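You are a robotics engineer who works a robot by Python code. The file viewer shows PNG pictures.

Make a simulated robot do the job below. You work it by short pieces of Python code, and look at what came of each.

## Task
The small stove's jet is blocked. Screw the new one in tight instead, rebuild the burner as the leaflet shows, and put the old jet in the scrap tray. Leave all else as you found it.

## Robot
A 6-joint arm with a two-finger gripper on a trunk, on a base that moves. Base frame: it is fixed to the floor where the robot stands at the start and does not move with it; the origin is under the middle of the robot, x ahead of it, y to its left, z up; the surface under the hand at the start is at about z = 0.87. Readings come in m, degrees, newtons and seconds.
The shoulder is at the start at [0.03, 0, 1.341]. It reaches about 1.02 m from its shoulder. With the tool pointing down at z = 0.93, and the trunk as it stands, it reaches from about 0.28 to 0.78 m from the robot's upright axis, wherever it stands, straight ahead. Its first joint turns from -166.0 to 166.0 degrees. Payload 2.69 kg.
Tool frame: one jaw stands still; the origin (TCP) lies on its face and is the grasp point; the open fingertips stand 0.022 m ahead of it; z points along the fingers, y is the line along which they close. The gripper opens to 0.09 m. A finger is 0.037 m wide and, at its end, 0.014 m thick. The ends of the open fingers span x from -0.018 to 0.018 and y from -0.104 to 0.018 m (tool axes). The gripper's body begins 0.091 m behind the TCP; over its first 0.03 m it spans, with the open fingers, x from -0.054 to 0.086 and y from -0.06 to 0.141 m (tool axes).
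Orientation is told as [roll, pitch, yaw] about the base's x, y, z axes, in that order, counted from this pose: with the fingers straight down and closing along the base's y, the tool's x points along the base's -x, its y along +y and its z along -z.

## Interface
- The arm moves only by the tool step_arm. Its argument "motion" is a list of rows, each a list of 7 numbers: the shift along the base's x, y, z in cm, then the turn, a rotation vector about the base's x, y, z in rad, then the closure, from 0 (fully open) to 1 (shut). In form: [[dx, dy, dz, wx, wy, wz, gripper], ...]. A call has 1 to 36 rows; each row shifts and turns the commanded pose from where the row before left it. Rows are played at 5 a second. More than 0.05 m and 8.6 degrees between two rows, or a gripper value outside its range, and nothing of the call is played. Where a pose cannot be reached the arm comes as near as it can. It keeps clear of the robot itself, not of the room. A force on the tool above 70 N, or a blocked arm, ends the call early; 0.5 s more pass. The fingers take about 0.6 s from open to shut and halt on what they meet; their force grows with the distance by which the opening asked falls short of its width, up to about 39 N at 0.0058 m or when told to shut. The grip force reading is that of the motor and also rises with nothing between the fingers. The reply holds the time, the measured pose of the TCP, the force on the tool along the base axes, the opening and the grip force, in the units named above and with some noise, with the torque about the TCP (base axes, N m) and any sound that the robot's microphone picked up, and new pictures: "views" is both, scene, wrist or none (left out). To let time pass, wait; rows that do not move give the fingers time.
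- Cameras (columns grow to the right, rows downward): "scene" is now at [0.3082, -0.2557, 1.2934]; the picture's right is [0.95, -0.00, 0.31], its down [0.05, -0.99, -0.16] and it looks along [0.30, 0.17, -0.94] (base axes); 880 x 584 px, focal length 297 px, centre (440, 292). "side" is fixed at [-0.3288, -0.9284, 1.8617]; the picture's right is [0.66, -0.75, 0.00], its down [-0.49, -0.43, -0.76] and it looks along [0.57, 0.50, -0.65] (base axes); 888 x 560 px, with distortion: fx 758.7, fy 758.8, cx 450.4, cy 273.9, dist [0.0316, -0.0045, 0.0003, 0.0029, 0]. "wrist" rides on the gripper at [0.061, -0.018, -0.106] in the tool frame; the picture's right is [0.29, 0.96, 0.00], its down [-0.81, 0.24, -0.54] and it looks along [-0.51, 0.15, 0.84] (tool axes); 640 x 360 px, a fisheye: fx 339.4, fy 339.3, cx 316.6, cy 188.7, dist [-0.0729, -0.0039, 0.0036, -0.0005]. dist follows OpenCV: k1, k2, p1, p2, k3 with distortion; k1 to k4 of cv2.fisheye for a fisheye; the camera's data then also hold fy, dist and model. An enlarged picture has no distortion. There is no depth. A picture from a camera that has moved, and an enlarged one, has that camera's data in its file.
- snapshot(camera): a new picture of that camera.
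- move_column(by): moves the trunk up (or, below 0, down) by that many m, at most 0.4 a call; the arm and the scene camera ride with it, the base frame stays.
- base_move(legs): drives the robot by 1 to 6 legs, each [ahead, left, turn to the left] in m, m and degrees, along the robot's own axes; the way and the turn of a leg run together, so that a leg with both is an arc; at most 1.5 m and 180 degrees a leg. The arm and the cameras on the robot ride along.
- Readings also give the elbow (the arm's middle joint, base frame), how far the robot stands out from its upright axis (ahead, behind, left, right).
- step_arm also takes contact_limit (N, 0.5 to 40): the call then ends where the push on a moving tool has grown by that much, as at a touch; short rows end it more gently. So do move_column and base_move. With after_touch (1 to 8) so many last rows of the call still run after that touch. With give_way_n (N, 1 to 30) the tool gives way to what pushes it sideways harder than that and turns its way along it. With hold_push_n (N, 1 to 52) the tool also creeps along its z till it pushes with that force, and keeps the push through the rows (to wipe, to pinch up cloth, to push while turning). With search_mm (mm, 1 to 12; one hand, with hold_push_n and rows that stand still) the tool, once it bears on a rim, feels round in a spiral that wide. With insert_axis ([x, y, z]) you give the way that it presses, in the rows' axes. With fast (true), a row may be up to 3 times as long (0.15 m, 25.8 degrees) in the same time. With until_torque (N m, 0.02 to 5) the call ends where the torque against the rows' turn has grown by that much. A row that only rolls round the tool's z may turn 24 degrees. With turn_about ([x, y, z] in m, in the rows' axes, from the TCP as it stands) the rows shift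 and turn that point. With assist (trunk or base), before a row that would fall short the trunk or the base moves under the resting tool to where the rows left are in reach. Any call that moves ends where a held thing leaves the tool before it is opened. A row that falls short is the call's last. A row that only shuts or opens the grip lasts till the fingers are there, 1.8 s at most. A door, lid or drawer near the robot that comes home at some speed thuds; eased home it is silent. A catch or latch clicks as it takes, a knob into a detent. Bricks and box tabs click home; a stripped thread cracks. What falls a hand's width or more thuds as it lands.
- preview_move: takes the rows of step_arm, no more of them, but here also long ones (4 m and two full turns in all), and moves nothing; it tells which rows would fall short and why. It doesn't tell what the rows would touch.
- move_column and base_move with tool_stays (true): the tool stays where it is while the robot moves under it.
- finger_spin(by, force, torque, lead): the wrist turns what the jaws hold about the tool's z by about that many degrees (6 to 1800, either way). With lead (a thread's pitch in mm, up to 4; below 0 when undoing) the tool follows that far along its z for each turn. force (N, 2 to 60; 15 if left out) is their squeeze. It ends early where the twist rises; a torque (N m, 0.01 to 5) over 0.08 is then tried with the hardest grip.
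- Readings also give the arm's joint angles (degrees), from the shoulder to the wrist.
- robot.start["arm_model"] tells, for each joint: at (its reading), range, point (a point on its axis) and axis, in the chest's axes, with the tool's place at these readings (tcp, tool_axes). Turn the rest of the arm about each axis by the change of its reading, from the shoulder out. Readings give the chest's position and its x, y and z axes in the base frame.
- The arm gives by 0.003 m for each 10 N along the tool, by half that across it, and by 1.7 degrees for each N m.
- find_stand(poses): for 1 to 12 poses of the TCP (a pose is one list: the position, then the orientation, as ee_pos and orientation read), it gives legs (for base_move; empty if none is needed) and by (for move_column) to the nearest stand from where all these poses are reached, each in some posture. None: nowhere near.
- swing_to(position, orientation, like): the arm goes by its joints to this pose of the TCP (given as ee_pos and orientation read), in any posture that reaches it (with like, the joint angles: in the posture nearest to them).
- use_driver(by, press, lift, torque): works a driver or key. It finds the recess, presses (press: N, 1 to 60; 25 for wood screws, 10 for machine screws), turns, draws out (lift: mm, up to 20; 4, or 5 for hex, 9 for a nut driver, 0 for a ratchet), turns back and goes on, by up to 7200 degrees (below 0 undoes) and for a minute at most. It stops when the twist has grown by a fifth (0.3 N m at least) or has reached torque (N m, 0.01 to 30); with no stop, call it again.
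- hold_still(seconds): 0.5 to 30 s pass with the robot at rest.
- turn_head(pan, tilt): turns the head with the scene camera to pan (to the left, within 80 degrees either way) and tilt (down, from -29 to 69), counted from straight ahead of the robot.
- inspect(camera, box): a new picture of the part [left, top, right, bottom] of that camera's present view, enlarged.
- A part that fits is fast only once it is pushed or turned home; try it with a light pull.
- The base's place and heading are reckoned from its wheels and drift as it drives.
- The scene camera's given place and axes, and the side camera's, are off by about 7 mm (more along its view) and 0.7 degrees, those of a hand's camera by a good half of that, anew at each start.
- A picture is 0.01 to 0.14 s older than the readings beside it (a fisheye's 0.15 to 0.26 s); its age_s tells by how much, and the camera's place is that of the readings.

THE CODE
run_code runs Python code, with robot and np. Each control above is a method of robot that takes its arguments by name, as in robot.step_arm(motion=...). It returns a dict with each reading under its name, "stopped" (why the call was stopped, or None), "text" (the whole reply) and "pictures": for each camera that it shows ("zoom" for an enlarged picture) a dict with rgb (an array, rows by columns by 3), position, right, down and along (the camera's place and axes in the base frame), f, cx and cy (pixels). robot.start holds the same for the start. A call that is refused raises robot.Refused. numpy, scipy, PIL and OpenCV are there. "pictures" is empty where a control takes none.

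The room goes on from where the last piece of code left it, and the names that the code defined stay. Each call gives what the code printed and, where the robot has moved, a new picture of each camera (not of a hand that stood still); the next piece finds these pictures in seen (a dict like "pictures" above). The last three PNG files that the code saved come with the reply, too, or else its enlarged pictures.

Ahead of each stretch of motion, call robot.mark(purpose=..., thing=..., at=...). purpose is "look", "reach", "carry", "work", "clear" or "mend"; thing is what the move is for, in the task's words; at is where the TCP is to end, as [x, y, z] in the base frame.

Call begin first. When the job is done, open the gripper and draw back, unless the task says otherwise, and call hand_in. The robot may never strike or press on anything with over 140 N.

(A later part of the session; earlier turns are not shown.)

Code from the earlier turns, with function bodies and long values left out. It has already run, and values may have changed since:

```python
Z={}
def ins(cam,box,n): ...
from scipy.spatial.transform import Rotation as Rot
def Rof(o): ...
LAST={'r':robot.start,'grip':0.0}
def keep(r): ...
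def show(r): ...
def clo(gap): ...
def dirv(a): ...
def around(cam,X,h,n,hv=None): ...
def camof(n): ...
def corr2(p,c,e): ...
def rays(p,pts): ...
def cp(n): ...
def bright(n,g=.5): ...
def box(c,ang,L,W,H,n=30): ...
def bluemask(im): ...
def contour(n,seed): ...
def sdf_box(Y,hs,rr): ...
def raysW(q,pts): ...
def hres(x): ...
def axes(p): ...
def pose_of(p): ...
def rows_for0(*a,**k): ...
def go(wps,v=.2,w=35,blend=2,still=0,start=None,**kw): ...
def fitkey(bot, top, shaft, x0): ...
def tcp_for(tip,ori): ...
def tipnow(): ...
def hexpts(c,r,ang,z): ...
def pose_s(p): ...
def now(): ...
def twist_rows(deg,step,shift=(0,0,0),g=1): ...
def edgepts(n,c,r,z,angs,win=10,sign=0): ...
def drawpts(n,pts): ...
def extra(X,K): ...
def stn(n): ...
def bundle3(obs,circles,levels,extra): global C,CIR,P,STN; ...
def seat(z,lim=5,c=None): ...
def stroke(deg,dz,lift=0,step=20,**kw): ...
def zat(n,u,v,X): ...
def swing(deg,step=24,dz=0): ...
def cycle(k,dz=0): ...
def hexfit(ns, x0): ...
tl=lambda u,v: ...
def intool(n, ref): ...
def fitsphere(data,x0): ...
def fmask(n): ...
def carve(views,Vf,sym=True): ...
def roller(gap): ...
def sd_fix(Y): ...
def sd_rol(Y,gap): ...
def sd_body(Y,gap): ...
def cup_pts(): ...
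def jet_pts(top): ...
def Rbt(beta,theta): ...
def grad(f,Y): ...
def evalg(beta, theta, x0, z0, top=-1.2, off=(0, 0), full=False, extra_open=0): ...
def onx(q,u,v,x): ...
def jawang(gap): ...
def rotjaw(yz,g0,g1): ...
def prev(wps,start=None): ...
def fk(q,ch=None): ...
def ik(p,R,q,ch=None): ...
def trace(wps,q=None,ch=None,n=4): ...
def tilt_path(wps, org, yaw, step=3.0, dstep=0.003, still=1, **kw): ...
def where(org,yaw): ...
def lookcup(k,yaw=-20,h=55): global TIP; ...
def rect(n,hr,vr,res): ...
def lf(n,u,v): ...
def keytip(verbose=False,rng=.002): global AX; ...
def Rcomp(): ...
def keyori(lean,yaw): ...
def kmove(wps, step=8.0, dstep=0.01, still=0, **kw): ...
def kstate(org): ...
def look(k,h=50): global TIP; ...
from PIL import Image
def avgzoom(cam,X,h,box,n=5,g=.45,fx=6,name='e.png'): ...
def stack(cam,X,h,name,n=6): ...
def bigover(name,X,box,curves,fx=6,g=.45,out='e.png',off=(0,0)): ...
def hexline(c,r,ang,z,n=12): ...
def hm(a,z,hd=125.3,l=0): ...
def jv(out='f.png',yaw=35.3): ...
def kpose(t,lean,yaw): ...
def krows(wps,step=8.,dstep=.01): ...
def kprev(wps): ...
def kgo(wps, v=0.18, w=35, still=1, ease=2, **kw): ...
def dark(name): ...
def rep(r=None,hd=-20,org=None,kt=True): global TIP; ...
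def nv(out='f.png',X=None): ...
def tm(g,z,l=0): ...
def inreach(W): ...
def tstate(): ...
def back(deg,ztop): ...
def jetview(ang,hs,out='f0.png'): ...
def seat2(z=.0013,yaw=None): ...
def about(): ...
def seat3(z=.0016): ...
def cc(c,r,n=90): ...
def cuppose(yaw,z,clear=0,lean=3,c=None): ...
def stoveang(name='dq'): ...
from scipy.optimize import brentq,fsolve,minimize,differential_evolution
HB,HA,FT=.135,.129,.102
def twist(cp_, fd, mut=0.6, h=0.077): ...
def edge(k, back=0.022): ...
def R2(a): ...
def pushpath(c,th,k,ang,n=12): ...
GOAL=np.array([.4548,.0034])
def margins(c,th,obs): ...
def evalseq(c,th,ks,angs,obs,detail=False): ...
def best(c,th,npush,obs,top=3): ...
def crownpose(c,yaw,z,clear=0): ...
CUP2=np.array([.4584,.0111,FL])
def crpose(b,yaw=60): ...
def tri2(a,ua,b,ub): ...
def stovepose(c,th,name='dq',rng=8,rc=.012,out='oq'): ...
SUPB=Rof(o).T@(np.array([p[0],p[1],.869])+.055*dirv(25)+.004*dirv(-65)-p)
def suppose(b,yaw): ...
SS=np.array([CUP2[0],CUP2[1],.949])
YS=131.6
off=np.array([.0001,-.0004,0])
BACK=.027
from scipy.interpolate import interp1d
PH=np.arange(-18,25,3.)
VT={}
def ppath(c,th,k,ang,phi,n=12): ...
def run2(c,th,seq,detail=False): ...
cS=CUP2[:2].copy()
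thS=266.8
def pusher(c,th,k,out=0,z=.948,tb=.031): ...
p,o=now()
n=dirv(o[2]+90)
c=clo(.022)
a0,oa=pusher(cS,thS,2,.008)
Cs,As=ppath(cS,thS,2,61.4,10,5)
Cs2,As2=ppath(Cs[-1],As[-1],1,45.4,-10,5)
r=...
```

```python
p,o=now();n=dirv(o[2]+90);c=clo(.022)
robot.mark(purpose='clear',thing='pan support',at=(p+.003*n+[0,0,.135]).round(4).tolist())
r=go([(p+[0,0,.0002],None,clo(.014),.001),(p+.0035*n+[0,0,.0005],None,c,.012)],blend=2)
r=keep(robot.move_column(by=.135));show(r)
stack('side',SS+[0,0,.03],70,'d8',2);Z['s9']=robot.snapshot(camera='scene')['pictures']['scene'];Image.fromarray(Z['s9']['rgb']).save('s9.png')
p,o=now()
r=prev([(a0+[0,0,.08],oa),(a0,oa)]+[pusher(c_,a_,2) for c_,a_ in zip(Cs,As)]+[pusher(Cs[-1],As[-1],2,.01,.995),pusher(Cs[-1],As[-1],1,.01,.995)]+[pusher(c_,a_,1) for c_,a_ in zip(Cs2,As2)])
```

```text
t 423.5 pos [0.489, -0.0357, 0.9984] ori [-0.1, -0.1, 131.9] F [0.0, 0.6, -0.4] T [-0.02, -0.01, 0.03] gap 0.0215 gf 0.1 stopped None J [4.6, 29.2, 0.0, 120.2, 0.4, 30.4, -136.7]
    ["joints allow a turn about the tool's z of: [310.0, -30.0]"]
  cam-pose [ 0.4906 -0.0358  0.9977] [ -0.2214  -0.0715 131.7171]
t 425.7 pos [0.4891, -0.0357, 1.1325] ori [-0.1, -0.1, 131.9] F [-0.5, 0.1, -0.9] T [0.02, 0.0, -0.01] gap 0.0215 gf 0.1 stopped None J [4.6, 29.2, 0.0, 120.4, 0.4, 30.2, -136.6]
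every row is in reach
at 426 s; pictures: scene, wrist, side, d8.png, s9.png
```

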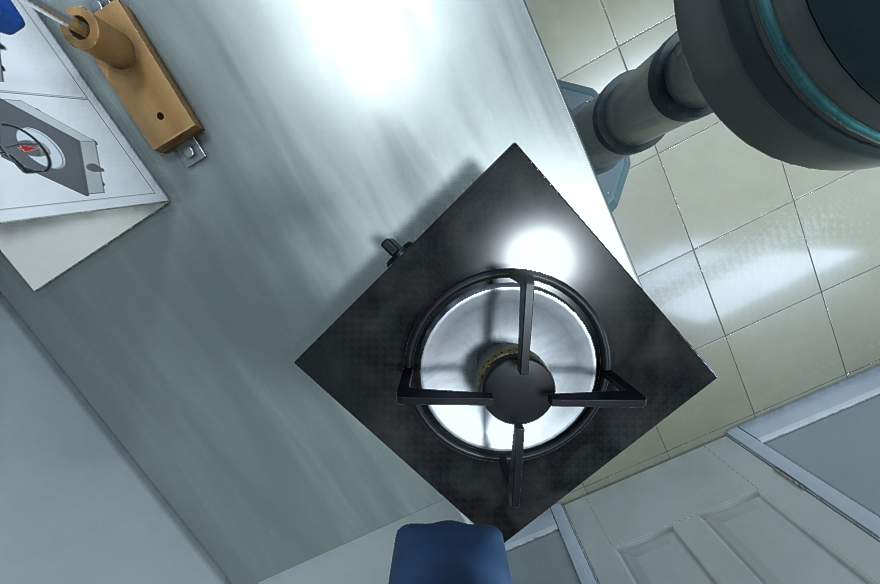

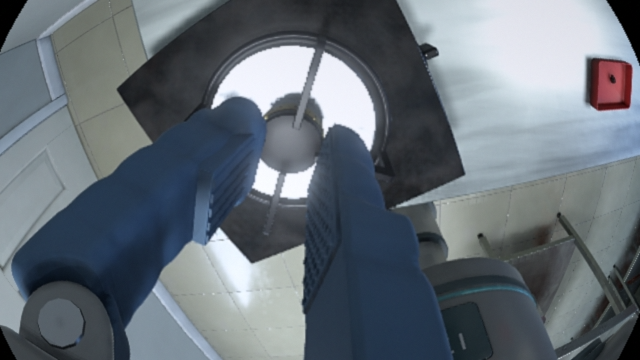

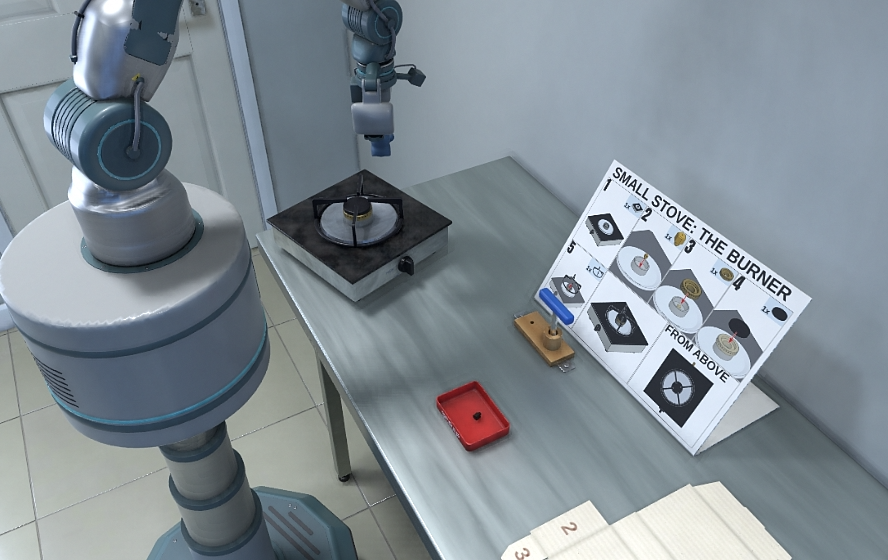

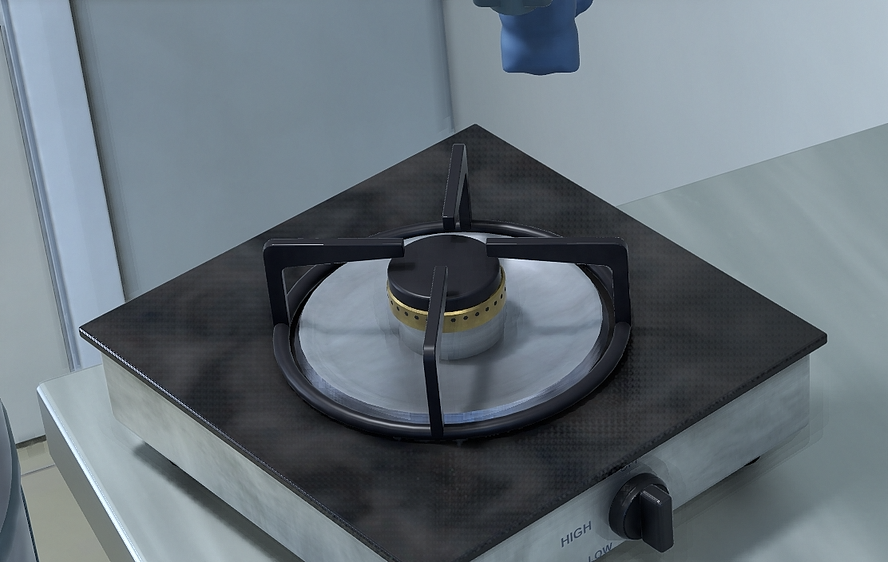

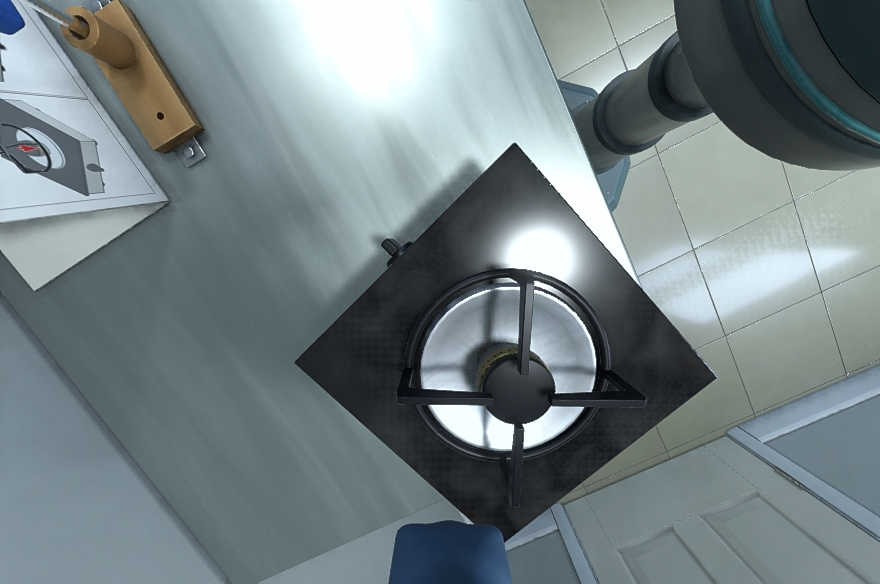

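```python
robot.mark(purpose='mend',thing='small stove, turned by the earlier mishap',at=a0.round(4).tolist())
r=go([(a0+[-.008,-.012,.085],[0,0,92],1),(a0+[0,0,.04],oa,1,.14),(a0,oa,1,.08)],v=.2,blend=3,still=1)
around('side',a0+[0,0,.01],45,'d1');print(a0)
```

```text
t 429.1 pos [0.5626, 0.1642, 0.9494] ori [-0.3, 0.2, 86.8] F [0.0, 0.2, -0.8] T [-0.03, 0.03, -0.04] gap 0.0 gf 29.9 stopped None J [-17.3, 58.8, 0.0, 97.7, -0.6, 23.1, -68.9]
    ["joints allow a turn about the tool's z of: [240.0, -100.0]"]
  cam-pose [0.5644 0.1641 0.9484] [-0.2984  0.1659 86.6923]
[0.5652 0.1652 0.948 ]
at 429 s; pictures: scene, wrist, side, d1.png
```

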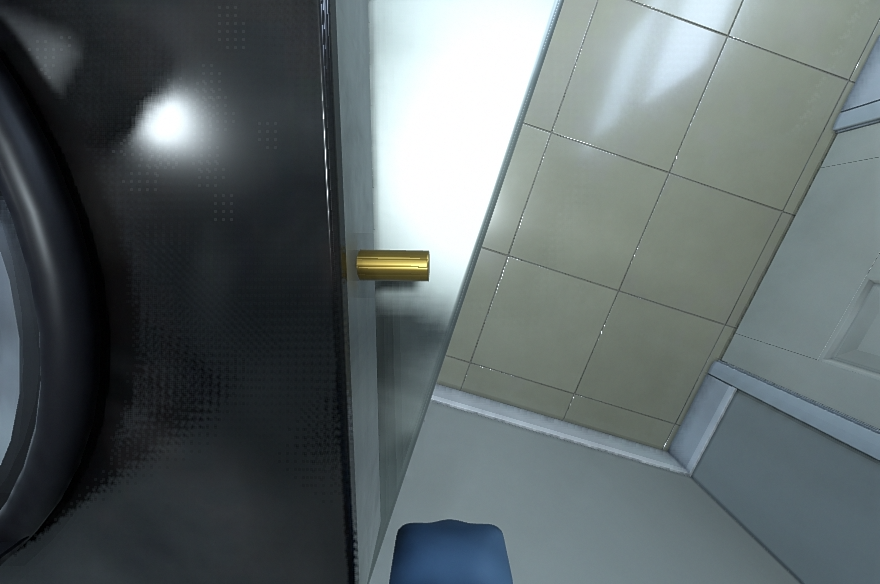

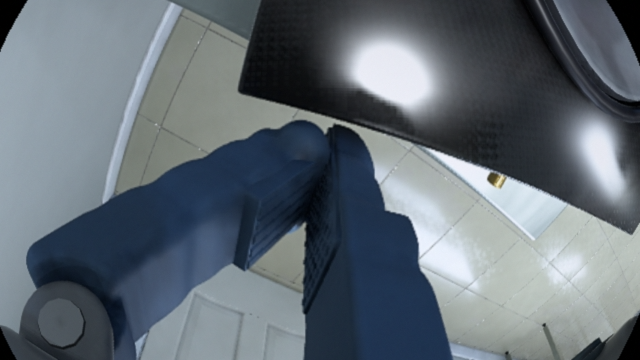

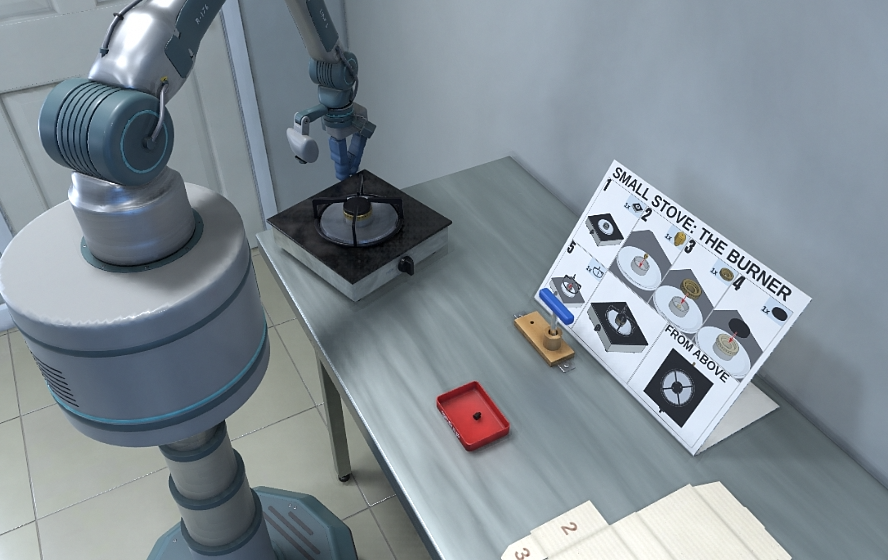

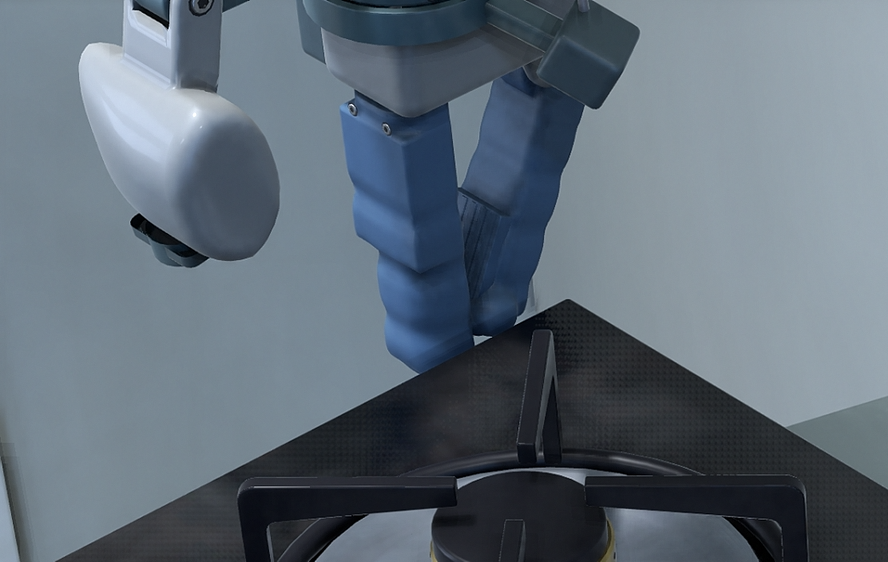

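```python
def arcrows(c,th,k,ang,phi,lead=True,step=3.,press=-.0012):
    v=VT[k](np.clip(phi,-18,24))[:2];cor=np.array([v[1],-v[0]]);Pw=c+R2(th)@cor
    n=int(np.ceil(ang/step))+2;sp=np.ones(n);sp[0]=sp[-1]=.33;sp[1]=sp[-2]=.67
    A=th-np.r_[0,np.cumsum(sp)]/sp.sum()*ang
    Ps=[pusher(Pw-R2(a)@cor,a,k,press) for a in A];p,o=now()
    if lead:
        mid=((p+Ps[0][0]*2)/3,Ps[0][1]);Ps=[(p,o),mid]+Ps
    rows=[]
    for (p0,o0),(p1,o1) in zip(Ps[:-1],Ps[1:]):
        w=(Rot.from_euler('xyz',o1,degrees=True)*Rot.from_euler('xyz',o0,degrees=True).inv()).as_rotvec();rows.append([*((p1-p0)*100),*w,1])
    return rows,Pw-R2(A[-1])@cor,A[-1],Ps[-1][0]
rows,c1,th1,pe=arcrows(cS,thS,2,24,10)
robot.mark(purpose='mend',thing='small stove, turned by the earlier mishap',at=pusher(Cs[-1],As[-1],2)[0].round(4).tolist())
r=keep(robot.step_arm(motion=rows));show(r);print(now(),pe)
print('planned',c1,th1);cM,thM=stovepose(c1,th1,rng=10,rc=.02)
```

```text
t 432.0 pos [0.641, 0.0476, 0.9489] ori [0.1, -0.3, 63.0] F [4.3, 7.6, 2.9] T [-0.03, -0.01, 0.03] gap 0.0 gf 30.0 stopped None J [-4.3, 62.9, 0.0, 85.7, 0.7, 31.1, -59.3]
    ["joints allow a turn about the tool's z of: [230.0, -110.0]"]
(array([0.6419, 0.0465, 0.9492]), array([ 0.1018, -0.272 , 62.9256])) [0.6394 0.0456 0.948 ]
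planned [ 0.4834 -0.0435] 242.8
stove [ 95.2154   0.4714  -0.0355 243.2   ]
at 432 s; pictures: scene, wrist, side, dq.png, oq.png
```

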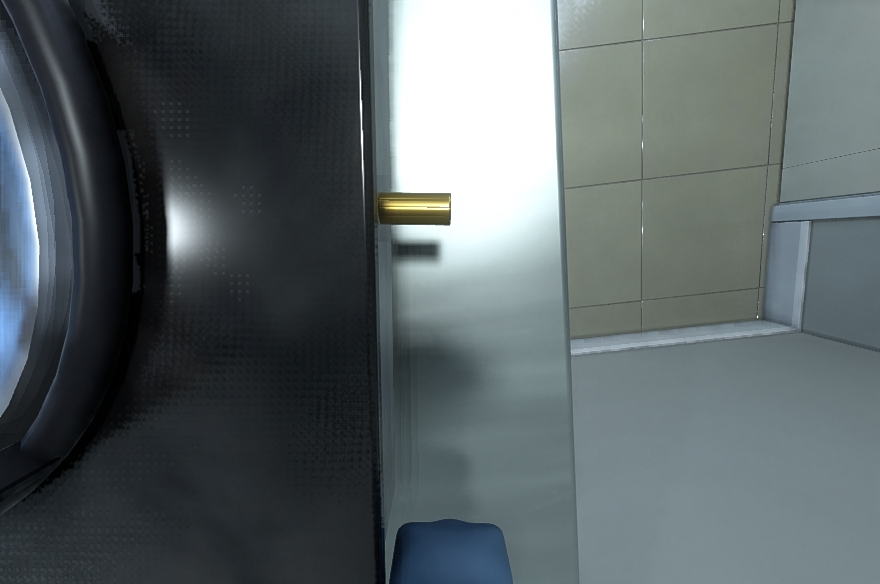

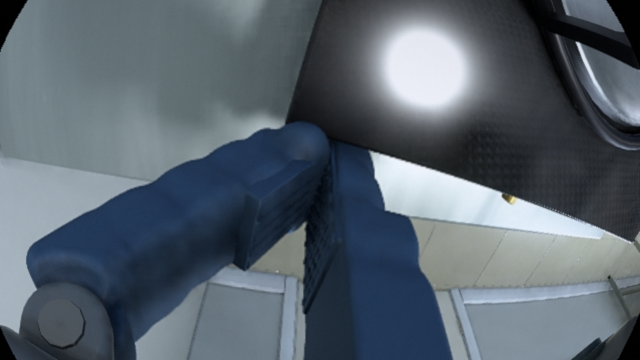

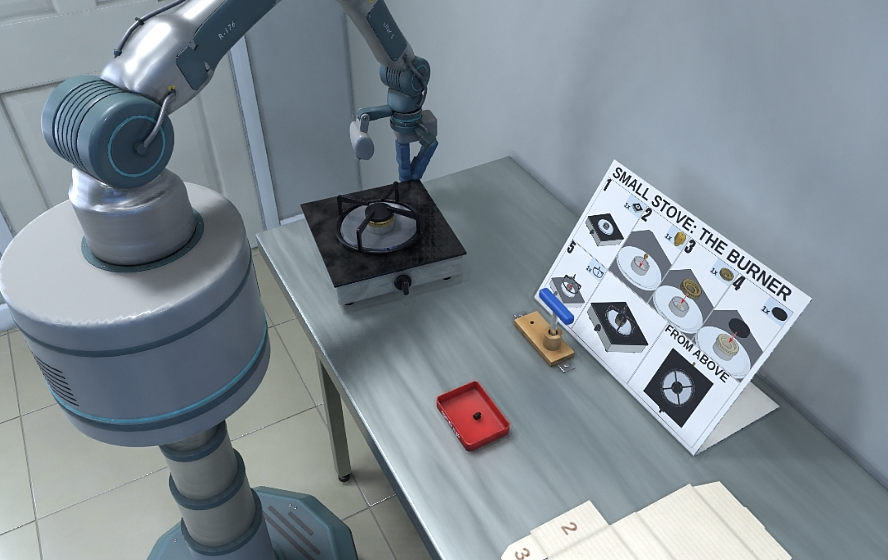

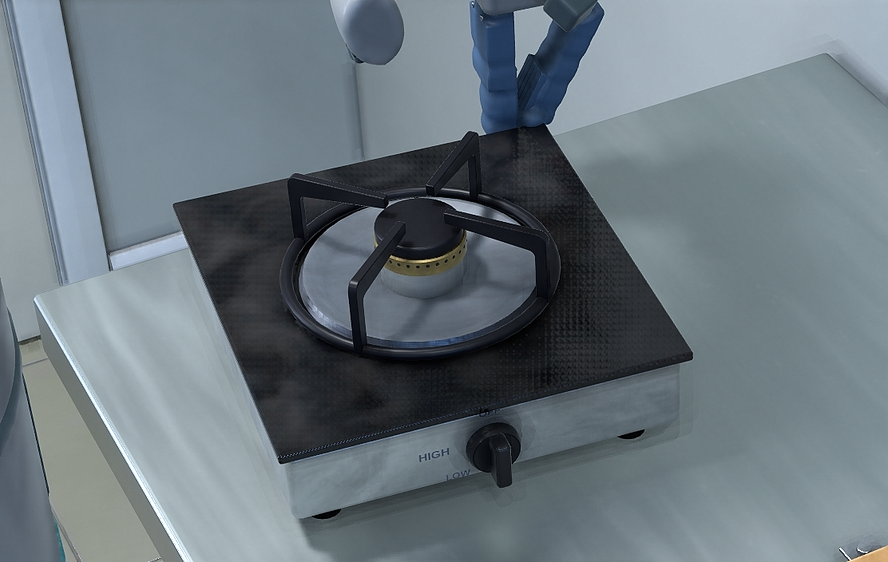

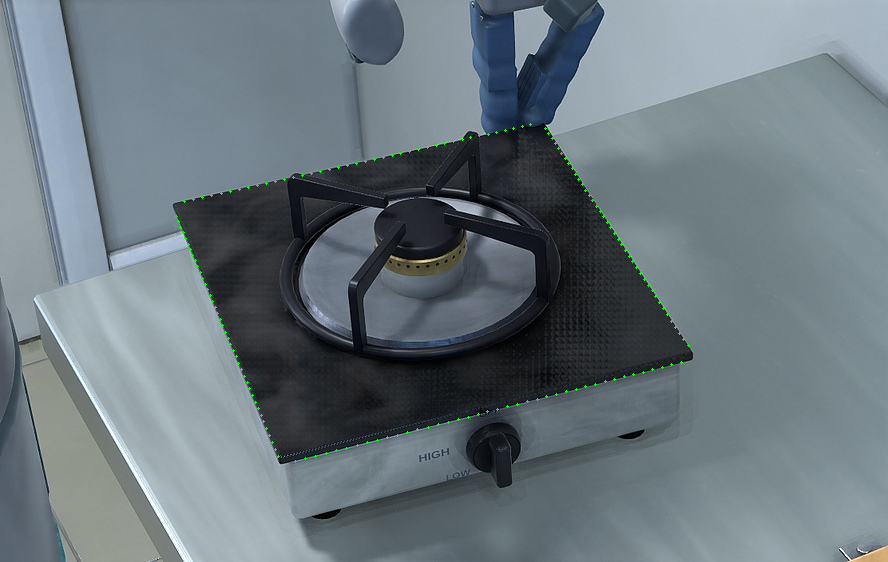

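```python
BIAS=np.array([.0005,.0015]);cM=cM-BIAS
def vbody(k,v,al):return v*dirv(90*k+180+al)[:2]
def arc2(c,th,k,ang,v,al,tb,step=3.,start=None,press=-.0012):
    v=vbody(k,v,al);cor=np.array([v[1],-v[0]]);Pw=c+R2(th)@cor
    n=int(np.ceil(ang/step))+2;sp=np.ones(n);sp[0]=sp[-1]=.33;sp[1]=sp[-2]=.67
    A=th-np.r_[0,np.cumsum(sp)]/sp.sum()*ang;Cs=[Pw-R2(a)@cor for a in A]
    Ps=[pusher(c_,a,k,press,tb=tb) for c_,a in zip(Cs,A)]
    if start is not None:
        p,o=start;Ps=[(p,o),((p+Ps[0][0]*2)/3,Ps[0][1])]+Ps
    rows=[]
    for (p0,o0),(p1,o1) in zip(Ps[:-1],Ps[1:]):
        w=(Rot.from_euler('xyz',o1,degrees=True)*Rot.from_euler('xyz',o0,degrees=True).inv()).as_rotvec();rows.append([*((p1-p0)*100),*w,1])
    mm=np.min([margins(c_,a,['leaf','hold']) for c_,a in zip(Cs,A)],0)
    return rows,Cs[-1],A[-1],Ps[-1][0],mm
def needed(c,th,k):
    # the single arc that takes the stove from (c,th) to its first pose
    d=GOAL-c;b=th-160;v=np.hypot(*d)/(2*np.sin(np.radians(b/2)));al=(np.degrees(np.arctan2(d[1],d[0]))+b/2-(th+90*k+180)+180)%360-180;return b,v,al
p,o=now();tb=HA-(p[:2]-cM)@dirv(thM+90)[:2];print('tb',tb)
rows,c1,th1,pe,mm=arc2(cM,thM,2,43,.122,30,tb);print(c1,th1,pe,mm,needed(c1,th1,1))
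if mm.min()>.02:
    robot.mark(purpose='mend',thing='small stove, turned by the earlier mishap',at=pe.round(4).tolist())
    r=keep(robot.step_arm(motion=rows));show(r);print(now(),pe)
    cP,thP=cM,thM;cM,thM=stovepose(c1,th1,rng=10,rc=.024);cM=cM-BIAS
    d=cM-cP;b=thP-thM;print('twist v',np.hypot(*d)/(2*np.sin(np.radians(b/2))),'alpha',(np.degrees(np.arctan2(d[1],d[0]))+b/2-thP+180)%360-180,'needed next',needed(cM,thM,1))
```

```text
tb 0.014004652517010302
[ 0.4428 -0.1219] 200.20000000000002 [ 0.6239 -0.1778  0.948 ] [0.0492 0.0902 0.1412] (np.float64(40.20000000000002), np.float64(0.18314587394209017), np.float64(-5.564724721854304))
t 435.9 pos [0.6244, -0.1765, 0.9515] ori [0.1, -0.3, 19.8] F [11.0, 7.1, 3.1] T [-0.03, 0.02, -0.01] gap 0.0 gf 30.0 stopped None J [16.8, 63.4, 0.0, 84.2, 0.7, 31.9, -37.2]
    ["joints allow a turn about the tool's z of: [210.0, -130.0]"]
(array([ 0.6249, -0.1783,  0.9499]), array([ 0.0391, -0.3263, 19.7343])) [ 0.6239 -0.1778  0.948 ]
stove [ 95.4496   0.4383  -0.1139 201.    ]
twist v 0.11819017132003946 alpha 25.02468361438116 needed next (np.float64(41.00000000000003), np.float64(0.17134984966842745), np.float64(-8.637369562399954))
at 436 s; pictures: scene, wrist, side, dq.png, oq.png
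```

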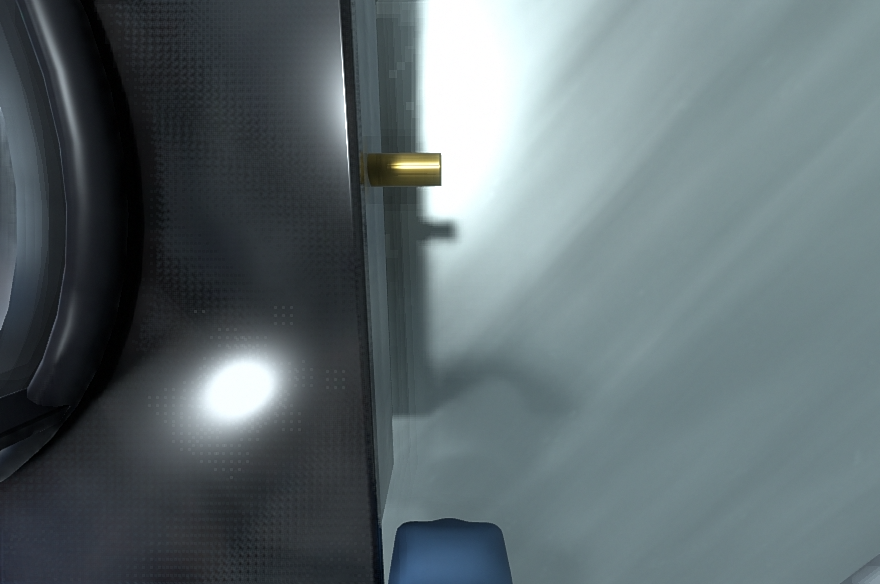

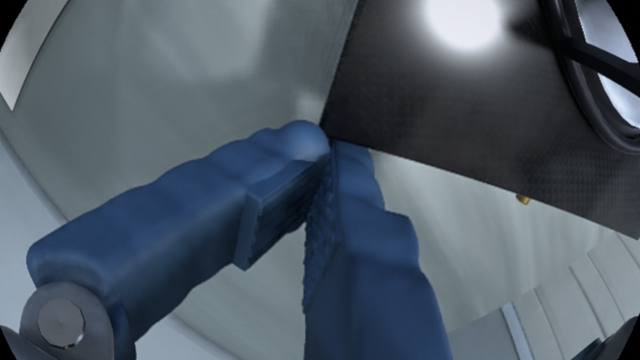

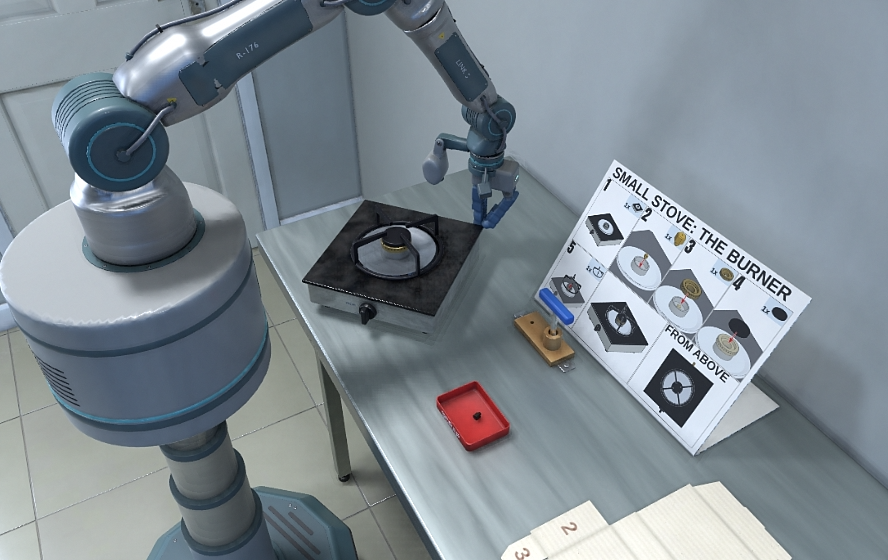

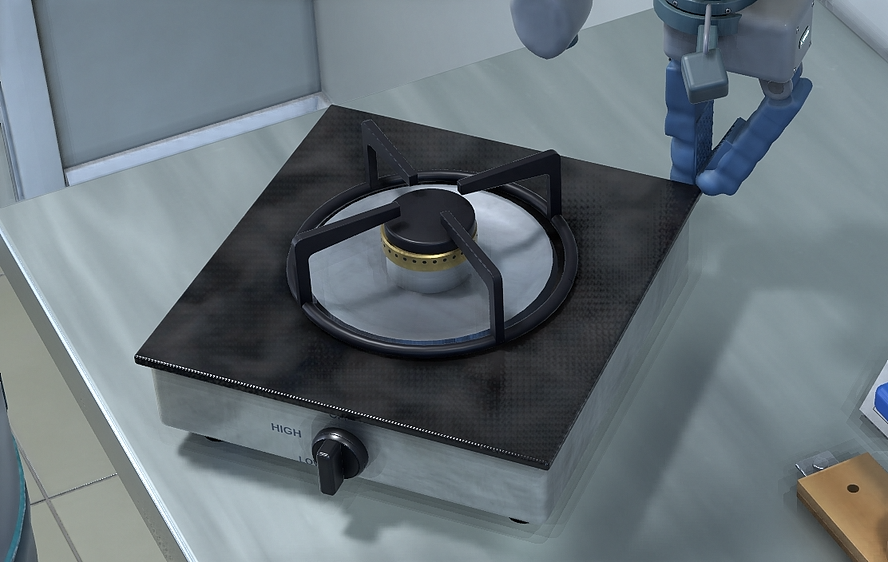

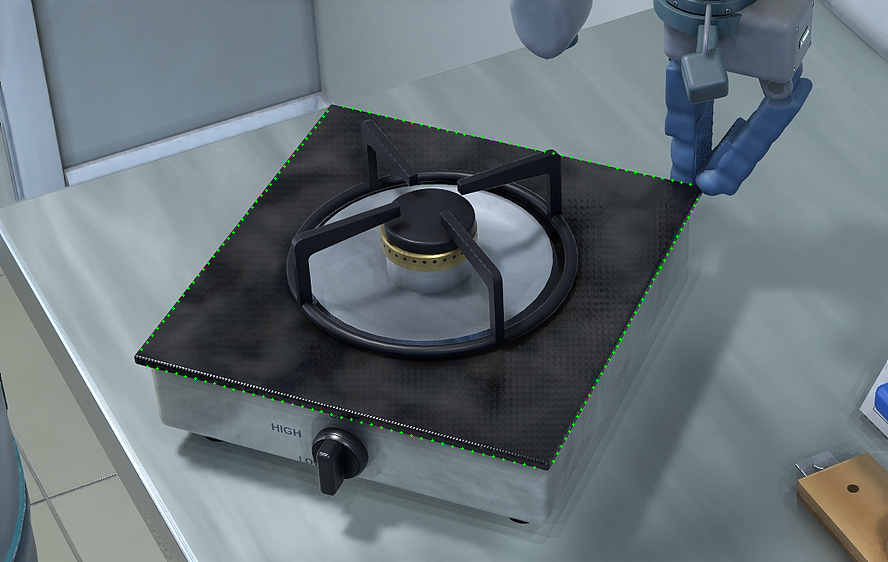

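```python
def cage(c,th,out=0,z=.948):
    n,t=dirv(th+90)[:2],dirv(th)[:2];psi=th+65;P=c+n*HA+t*(HB-.02)+(.0158+out)*dirv(psi)[:2]
    return np.array([P[0],P[1],z]),[0,0,(psi+180)%360-180]
def cagearc(c,th,frac=1.,goal=None,thg=160,step=2.6):
    goal=GOAL if goal is None else goal
    d=goal-c;b=th-thg;v=np.hypot(*d)/(2*np.sin(np.radians(b/2)));hd=np.degrees(np.arctan2(d[1],d[0]))+b/2;Pw=c+v*dirv(hd-90)[:2]
    n=int(np.ceil(b*frac/step))+2;sp=np.ones(n);sp[0]=sp[-1]=.33;sp[1]=sp[-2]=.67
    A=np.r_[0,np.cumsum(sp)]/sp.sum()*b*frac;return [Pw+R2(-a)@(c-Pw) for a in A],th-A
p,o=now();Cs,As=cagearc(cM,thM);a1,oa1=cage(cM,thM,.014);CG=clo(.015)
print('margins',np.min([margins(c_,a,['leaf','hold']) for c_,a in zip(Cs,As)],0),a1,oa1)
W=[(p+.008*dirv(21)+[0,0,.004],o,1,.04),(p+.008*dirv(21)+[-.005,-.015,.05],[0,0,10],1,.12),(np.array([.50,-.265,1.005]),[0,0,-42],CG),(a1+[.008,0,.045],[0,0,oa1[2]+4],CG),(a1,oa1,CG,.09)]
r=prev([(w[0],w[1]) for w in W]+[cage(c_,a) for c_,a in zip(Cs[::3],As[::3])]+[cage(Cs[-1],As[-1],-.002)])
if 'every row' in r['text']:
    robot.mark(purpose='mend',thing='small stove, turned by the earlier mishap',at=a1.round(4).tolist())
    r=go(W,v=.18,w=38,blend=2,still=1)
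    around('side',a1+[0,0,.01],45,'d1')
```

```text
margins [0.0308 0.1056 0.1524] [ 0.3746 -0.3068  0.948 ] [0, 0, np.float64(-94.0)]
every row is in reach
t 441.1 pos [0.3702, -0.3057, 0.9466] ori [0.0, 0.4, -93.9] F [-0.2, 0.8, 0.1] T [0.02, -0.01, 0.0] gap 0.0142 gf 0.1 stopped None J [42.2, 53.8, 0.0, 116.3, 1.7, 10.0, 50.1]
    ["joints allow a turn about the tool's z of: [120.0, -220.0]"]
  cam-pose [ 0.3685 -0.3052  0.946 ] [ -0.0479   0.3612 -93.9627]
at 441 s; pictures: scene, wrist, side, d1.png
```

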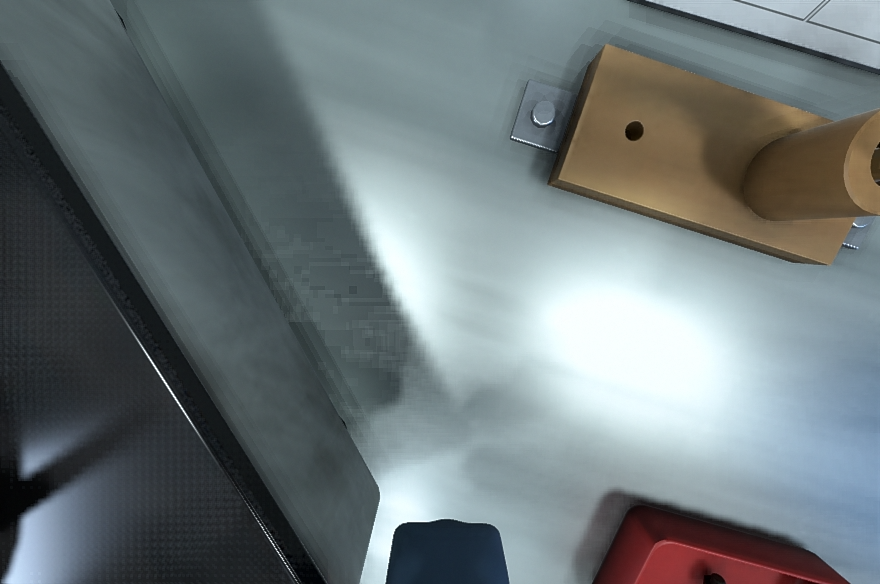

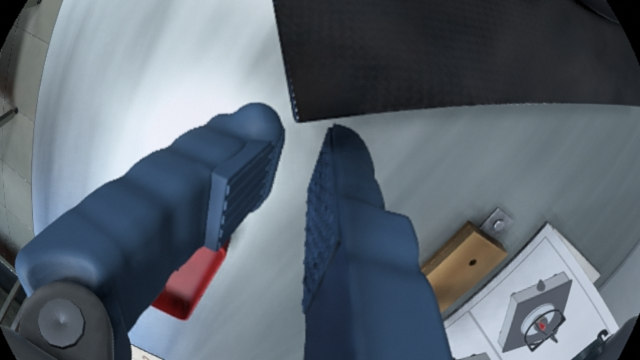

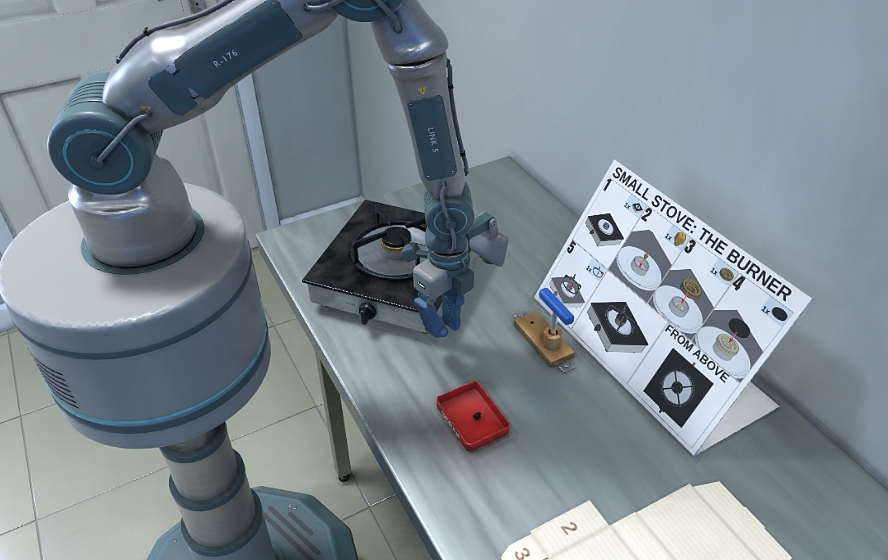

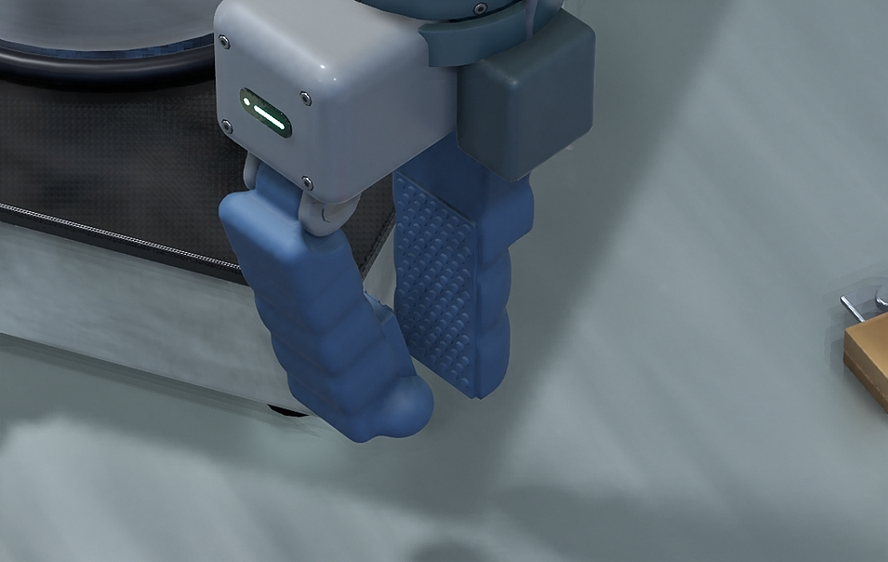

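```python
def cagerows(Cs,As,start=None,press=-.0018):
    Ps=[cage(c_,a,press) for c_,a in zip(Cs,As)]
    if start is not None:
        p,o=start;P0=Ps[0][0];m1=P0+.007*dirv(o[2]);Ps=[(p,o),(m1,Ps[0][1]),(P0+.002*dirv(o[2]),Ps[0][1])]+Ps[1:]
    rows=[]
    for (p0,o0),(p1,o1) in zip(Ps[:-1],Ps[1:]):
        w=(Rot.from_euler('xyz',o1,degrees=True)*Rot.from_euler('xyz',o0,degrees=True).inv()).as_rotvec();rows.append([*((p1-p0)*100),*w,CG])
    return rows,Ps[-1][0]
Cs,As=cagearc(cM,thM,.6);rows,pe=cagerows(Cs,As,now())
robot.mark(purpose='mend',thing='small stove, turned by the earlier mishap',at=cage(GOAL,160)[0].round(4).tolist())
r=keep(robot.step_arm(motion=rows));show(r);print(now(),pe)
print('planned',Cs[-1],As[-1]);cM,thM=stovepose(Cs[-1],As[-1],rng=10,rc=.024);cM=cM-BIAS;print('needed',needed(cM,thM,1))
```

```text
t 444.7 pos [0.3113, -0.181, 0.9509] ori [0.1, -0.5, -118.8] F [0.1, -0.3, 0.0] T [0.05, 0.01, 0.0] gap 0.0142 gf 1.0 stopped stopped in row 14: the force on the tool passed its limit at 87 N (the readings are from after the stop); the commanded pose is now the measured one J [32.4, 50.8, 0.0, 136.7, 3.6, -7.9, 82.8]
    ["joints allow a turn about the tool's z of: [90.0, -250.0]", 'stops so far: 1, the hardest at 87 N', 'stopped in row 14: the force on the tool passed its limit at 87 N (the readings are from after the stop); the commanded pose is now the measured one']
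(array([ 0.3104, -0.1794,  0.9504]), array([   0.149 ,   -0.5053, -118.8849])) [ 0.3082 -0.1762  0.948 ]
planned [ 0.4377 -0.0424] 176.4
stove [ 74.8822   0.4427  -0.0369 179.6   ]
needed (np.float64(19.599999999999994), np.float64(0.12822591573695055), np.float64(-6.533236899879853))
at 445 s; hardest force stop 87 N; pictures: scene, wrist, side, dq.png, oq.png
```

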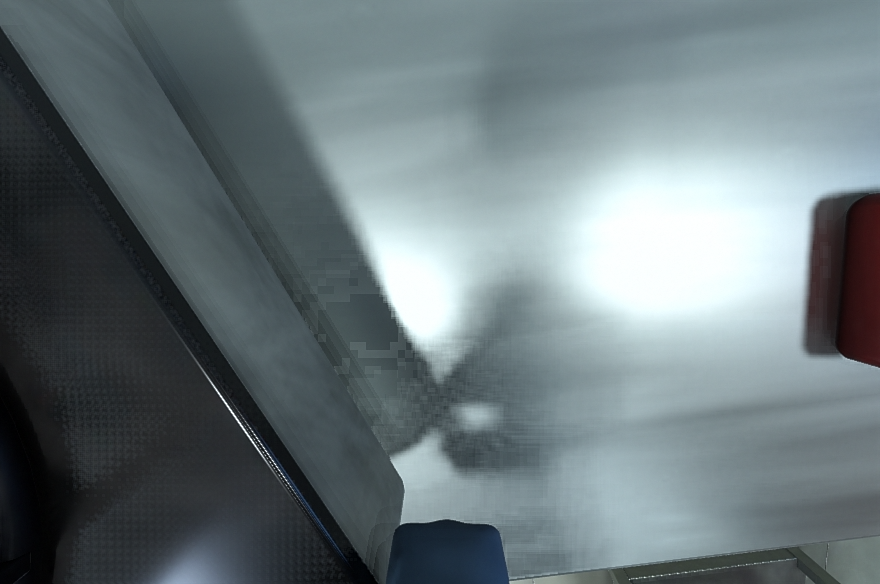

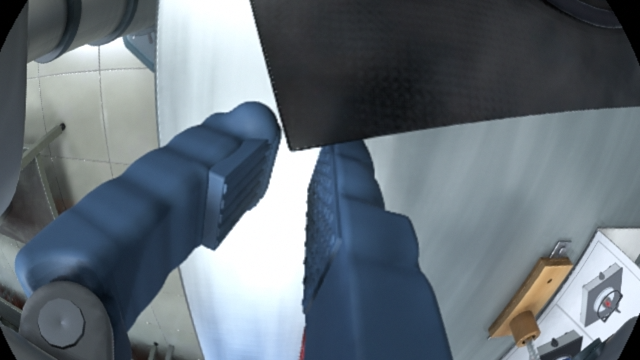

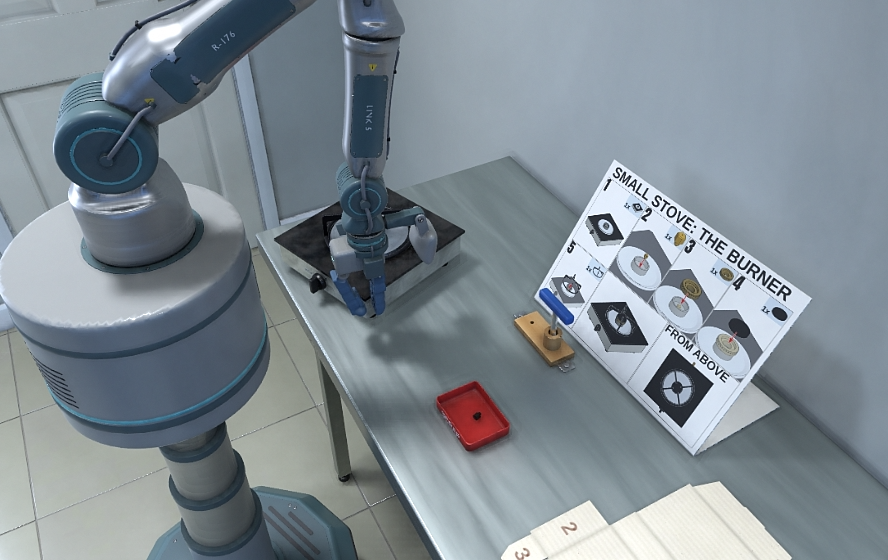

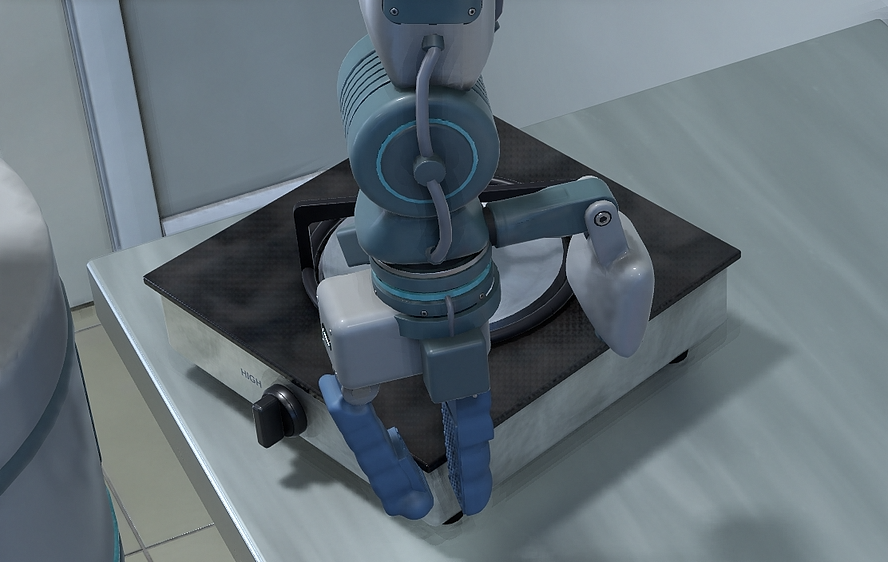

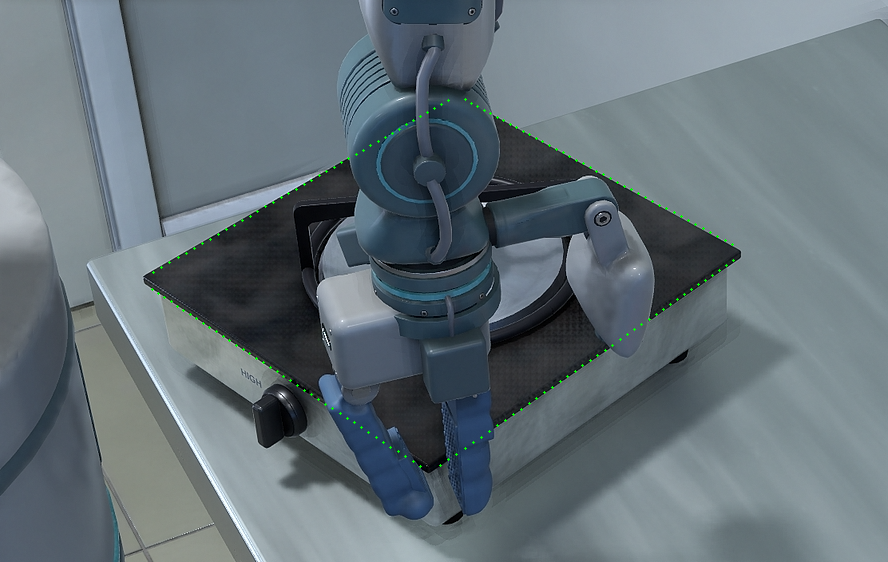

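```python
p,o=now();print(LAST['r']['text'])
K=np.r_[cM+R2(thM)@[HB,HA],.947];print('corner in tool',Rof(o).T@(K-p))
stack('side',K+[0,.03,-.02],50,'d1',2);ins('wrist',[200,60,400,230],'w1');ins('wrist',[440,0,640,120],'w3')
```

```text
t: 444.7
ee_pos: [0.3113, -0.181, 0.9509]
orientation: [0.1, -0.5, -118.8]
wrist_force: [0.1, -0.3, 0.0]
wrist_torque: [0.05, 0.01, 0.0]
finger_gap: 0.0142
finger_force: 1.0
joint angles: [32.4, 50.8, 0.0, 136.7, 3.6, -7.9, 82.8]
elbow: [0.3157, -0.1803, 1.5662]
joints allow a turn about the tool's z of: [90.0, -250.0]
trunk travel left (down, up): [-0.41, 0.13]
robot x, y, heading: [-0.0045, 0.0017, 0.0]
stands out: [0.439, 0.27, 0.27, 0.278]
chest position: [0.0033, -0.0008, 1.3409]
chest axes: [[1.0, 0.0007, -0.0025], [-0.0007, 1.0, 0.0014], [0.0025, -0.0014, 1.0]]
head pan, tilt: [0.1, 10.1]
stops so far: 1, the hardest at 87 N
stopped in row 14: the force on the tool passed its limit at 87 N (the readings are from after the stop); the commanded pose is now the measured one
corner in tool [ 0.0094 -0.0098  0.0033]
at 445 s; pictures: d1.png, w1.png, w3.png
```

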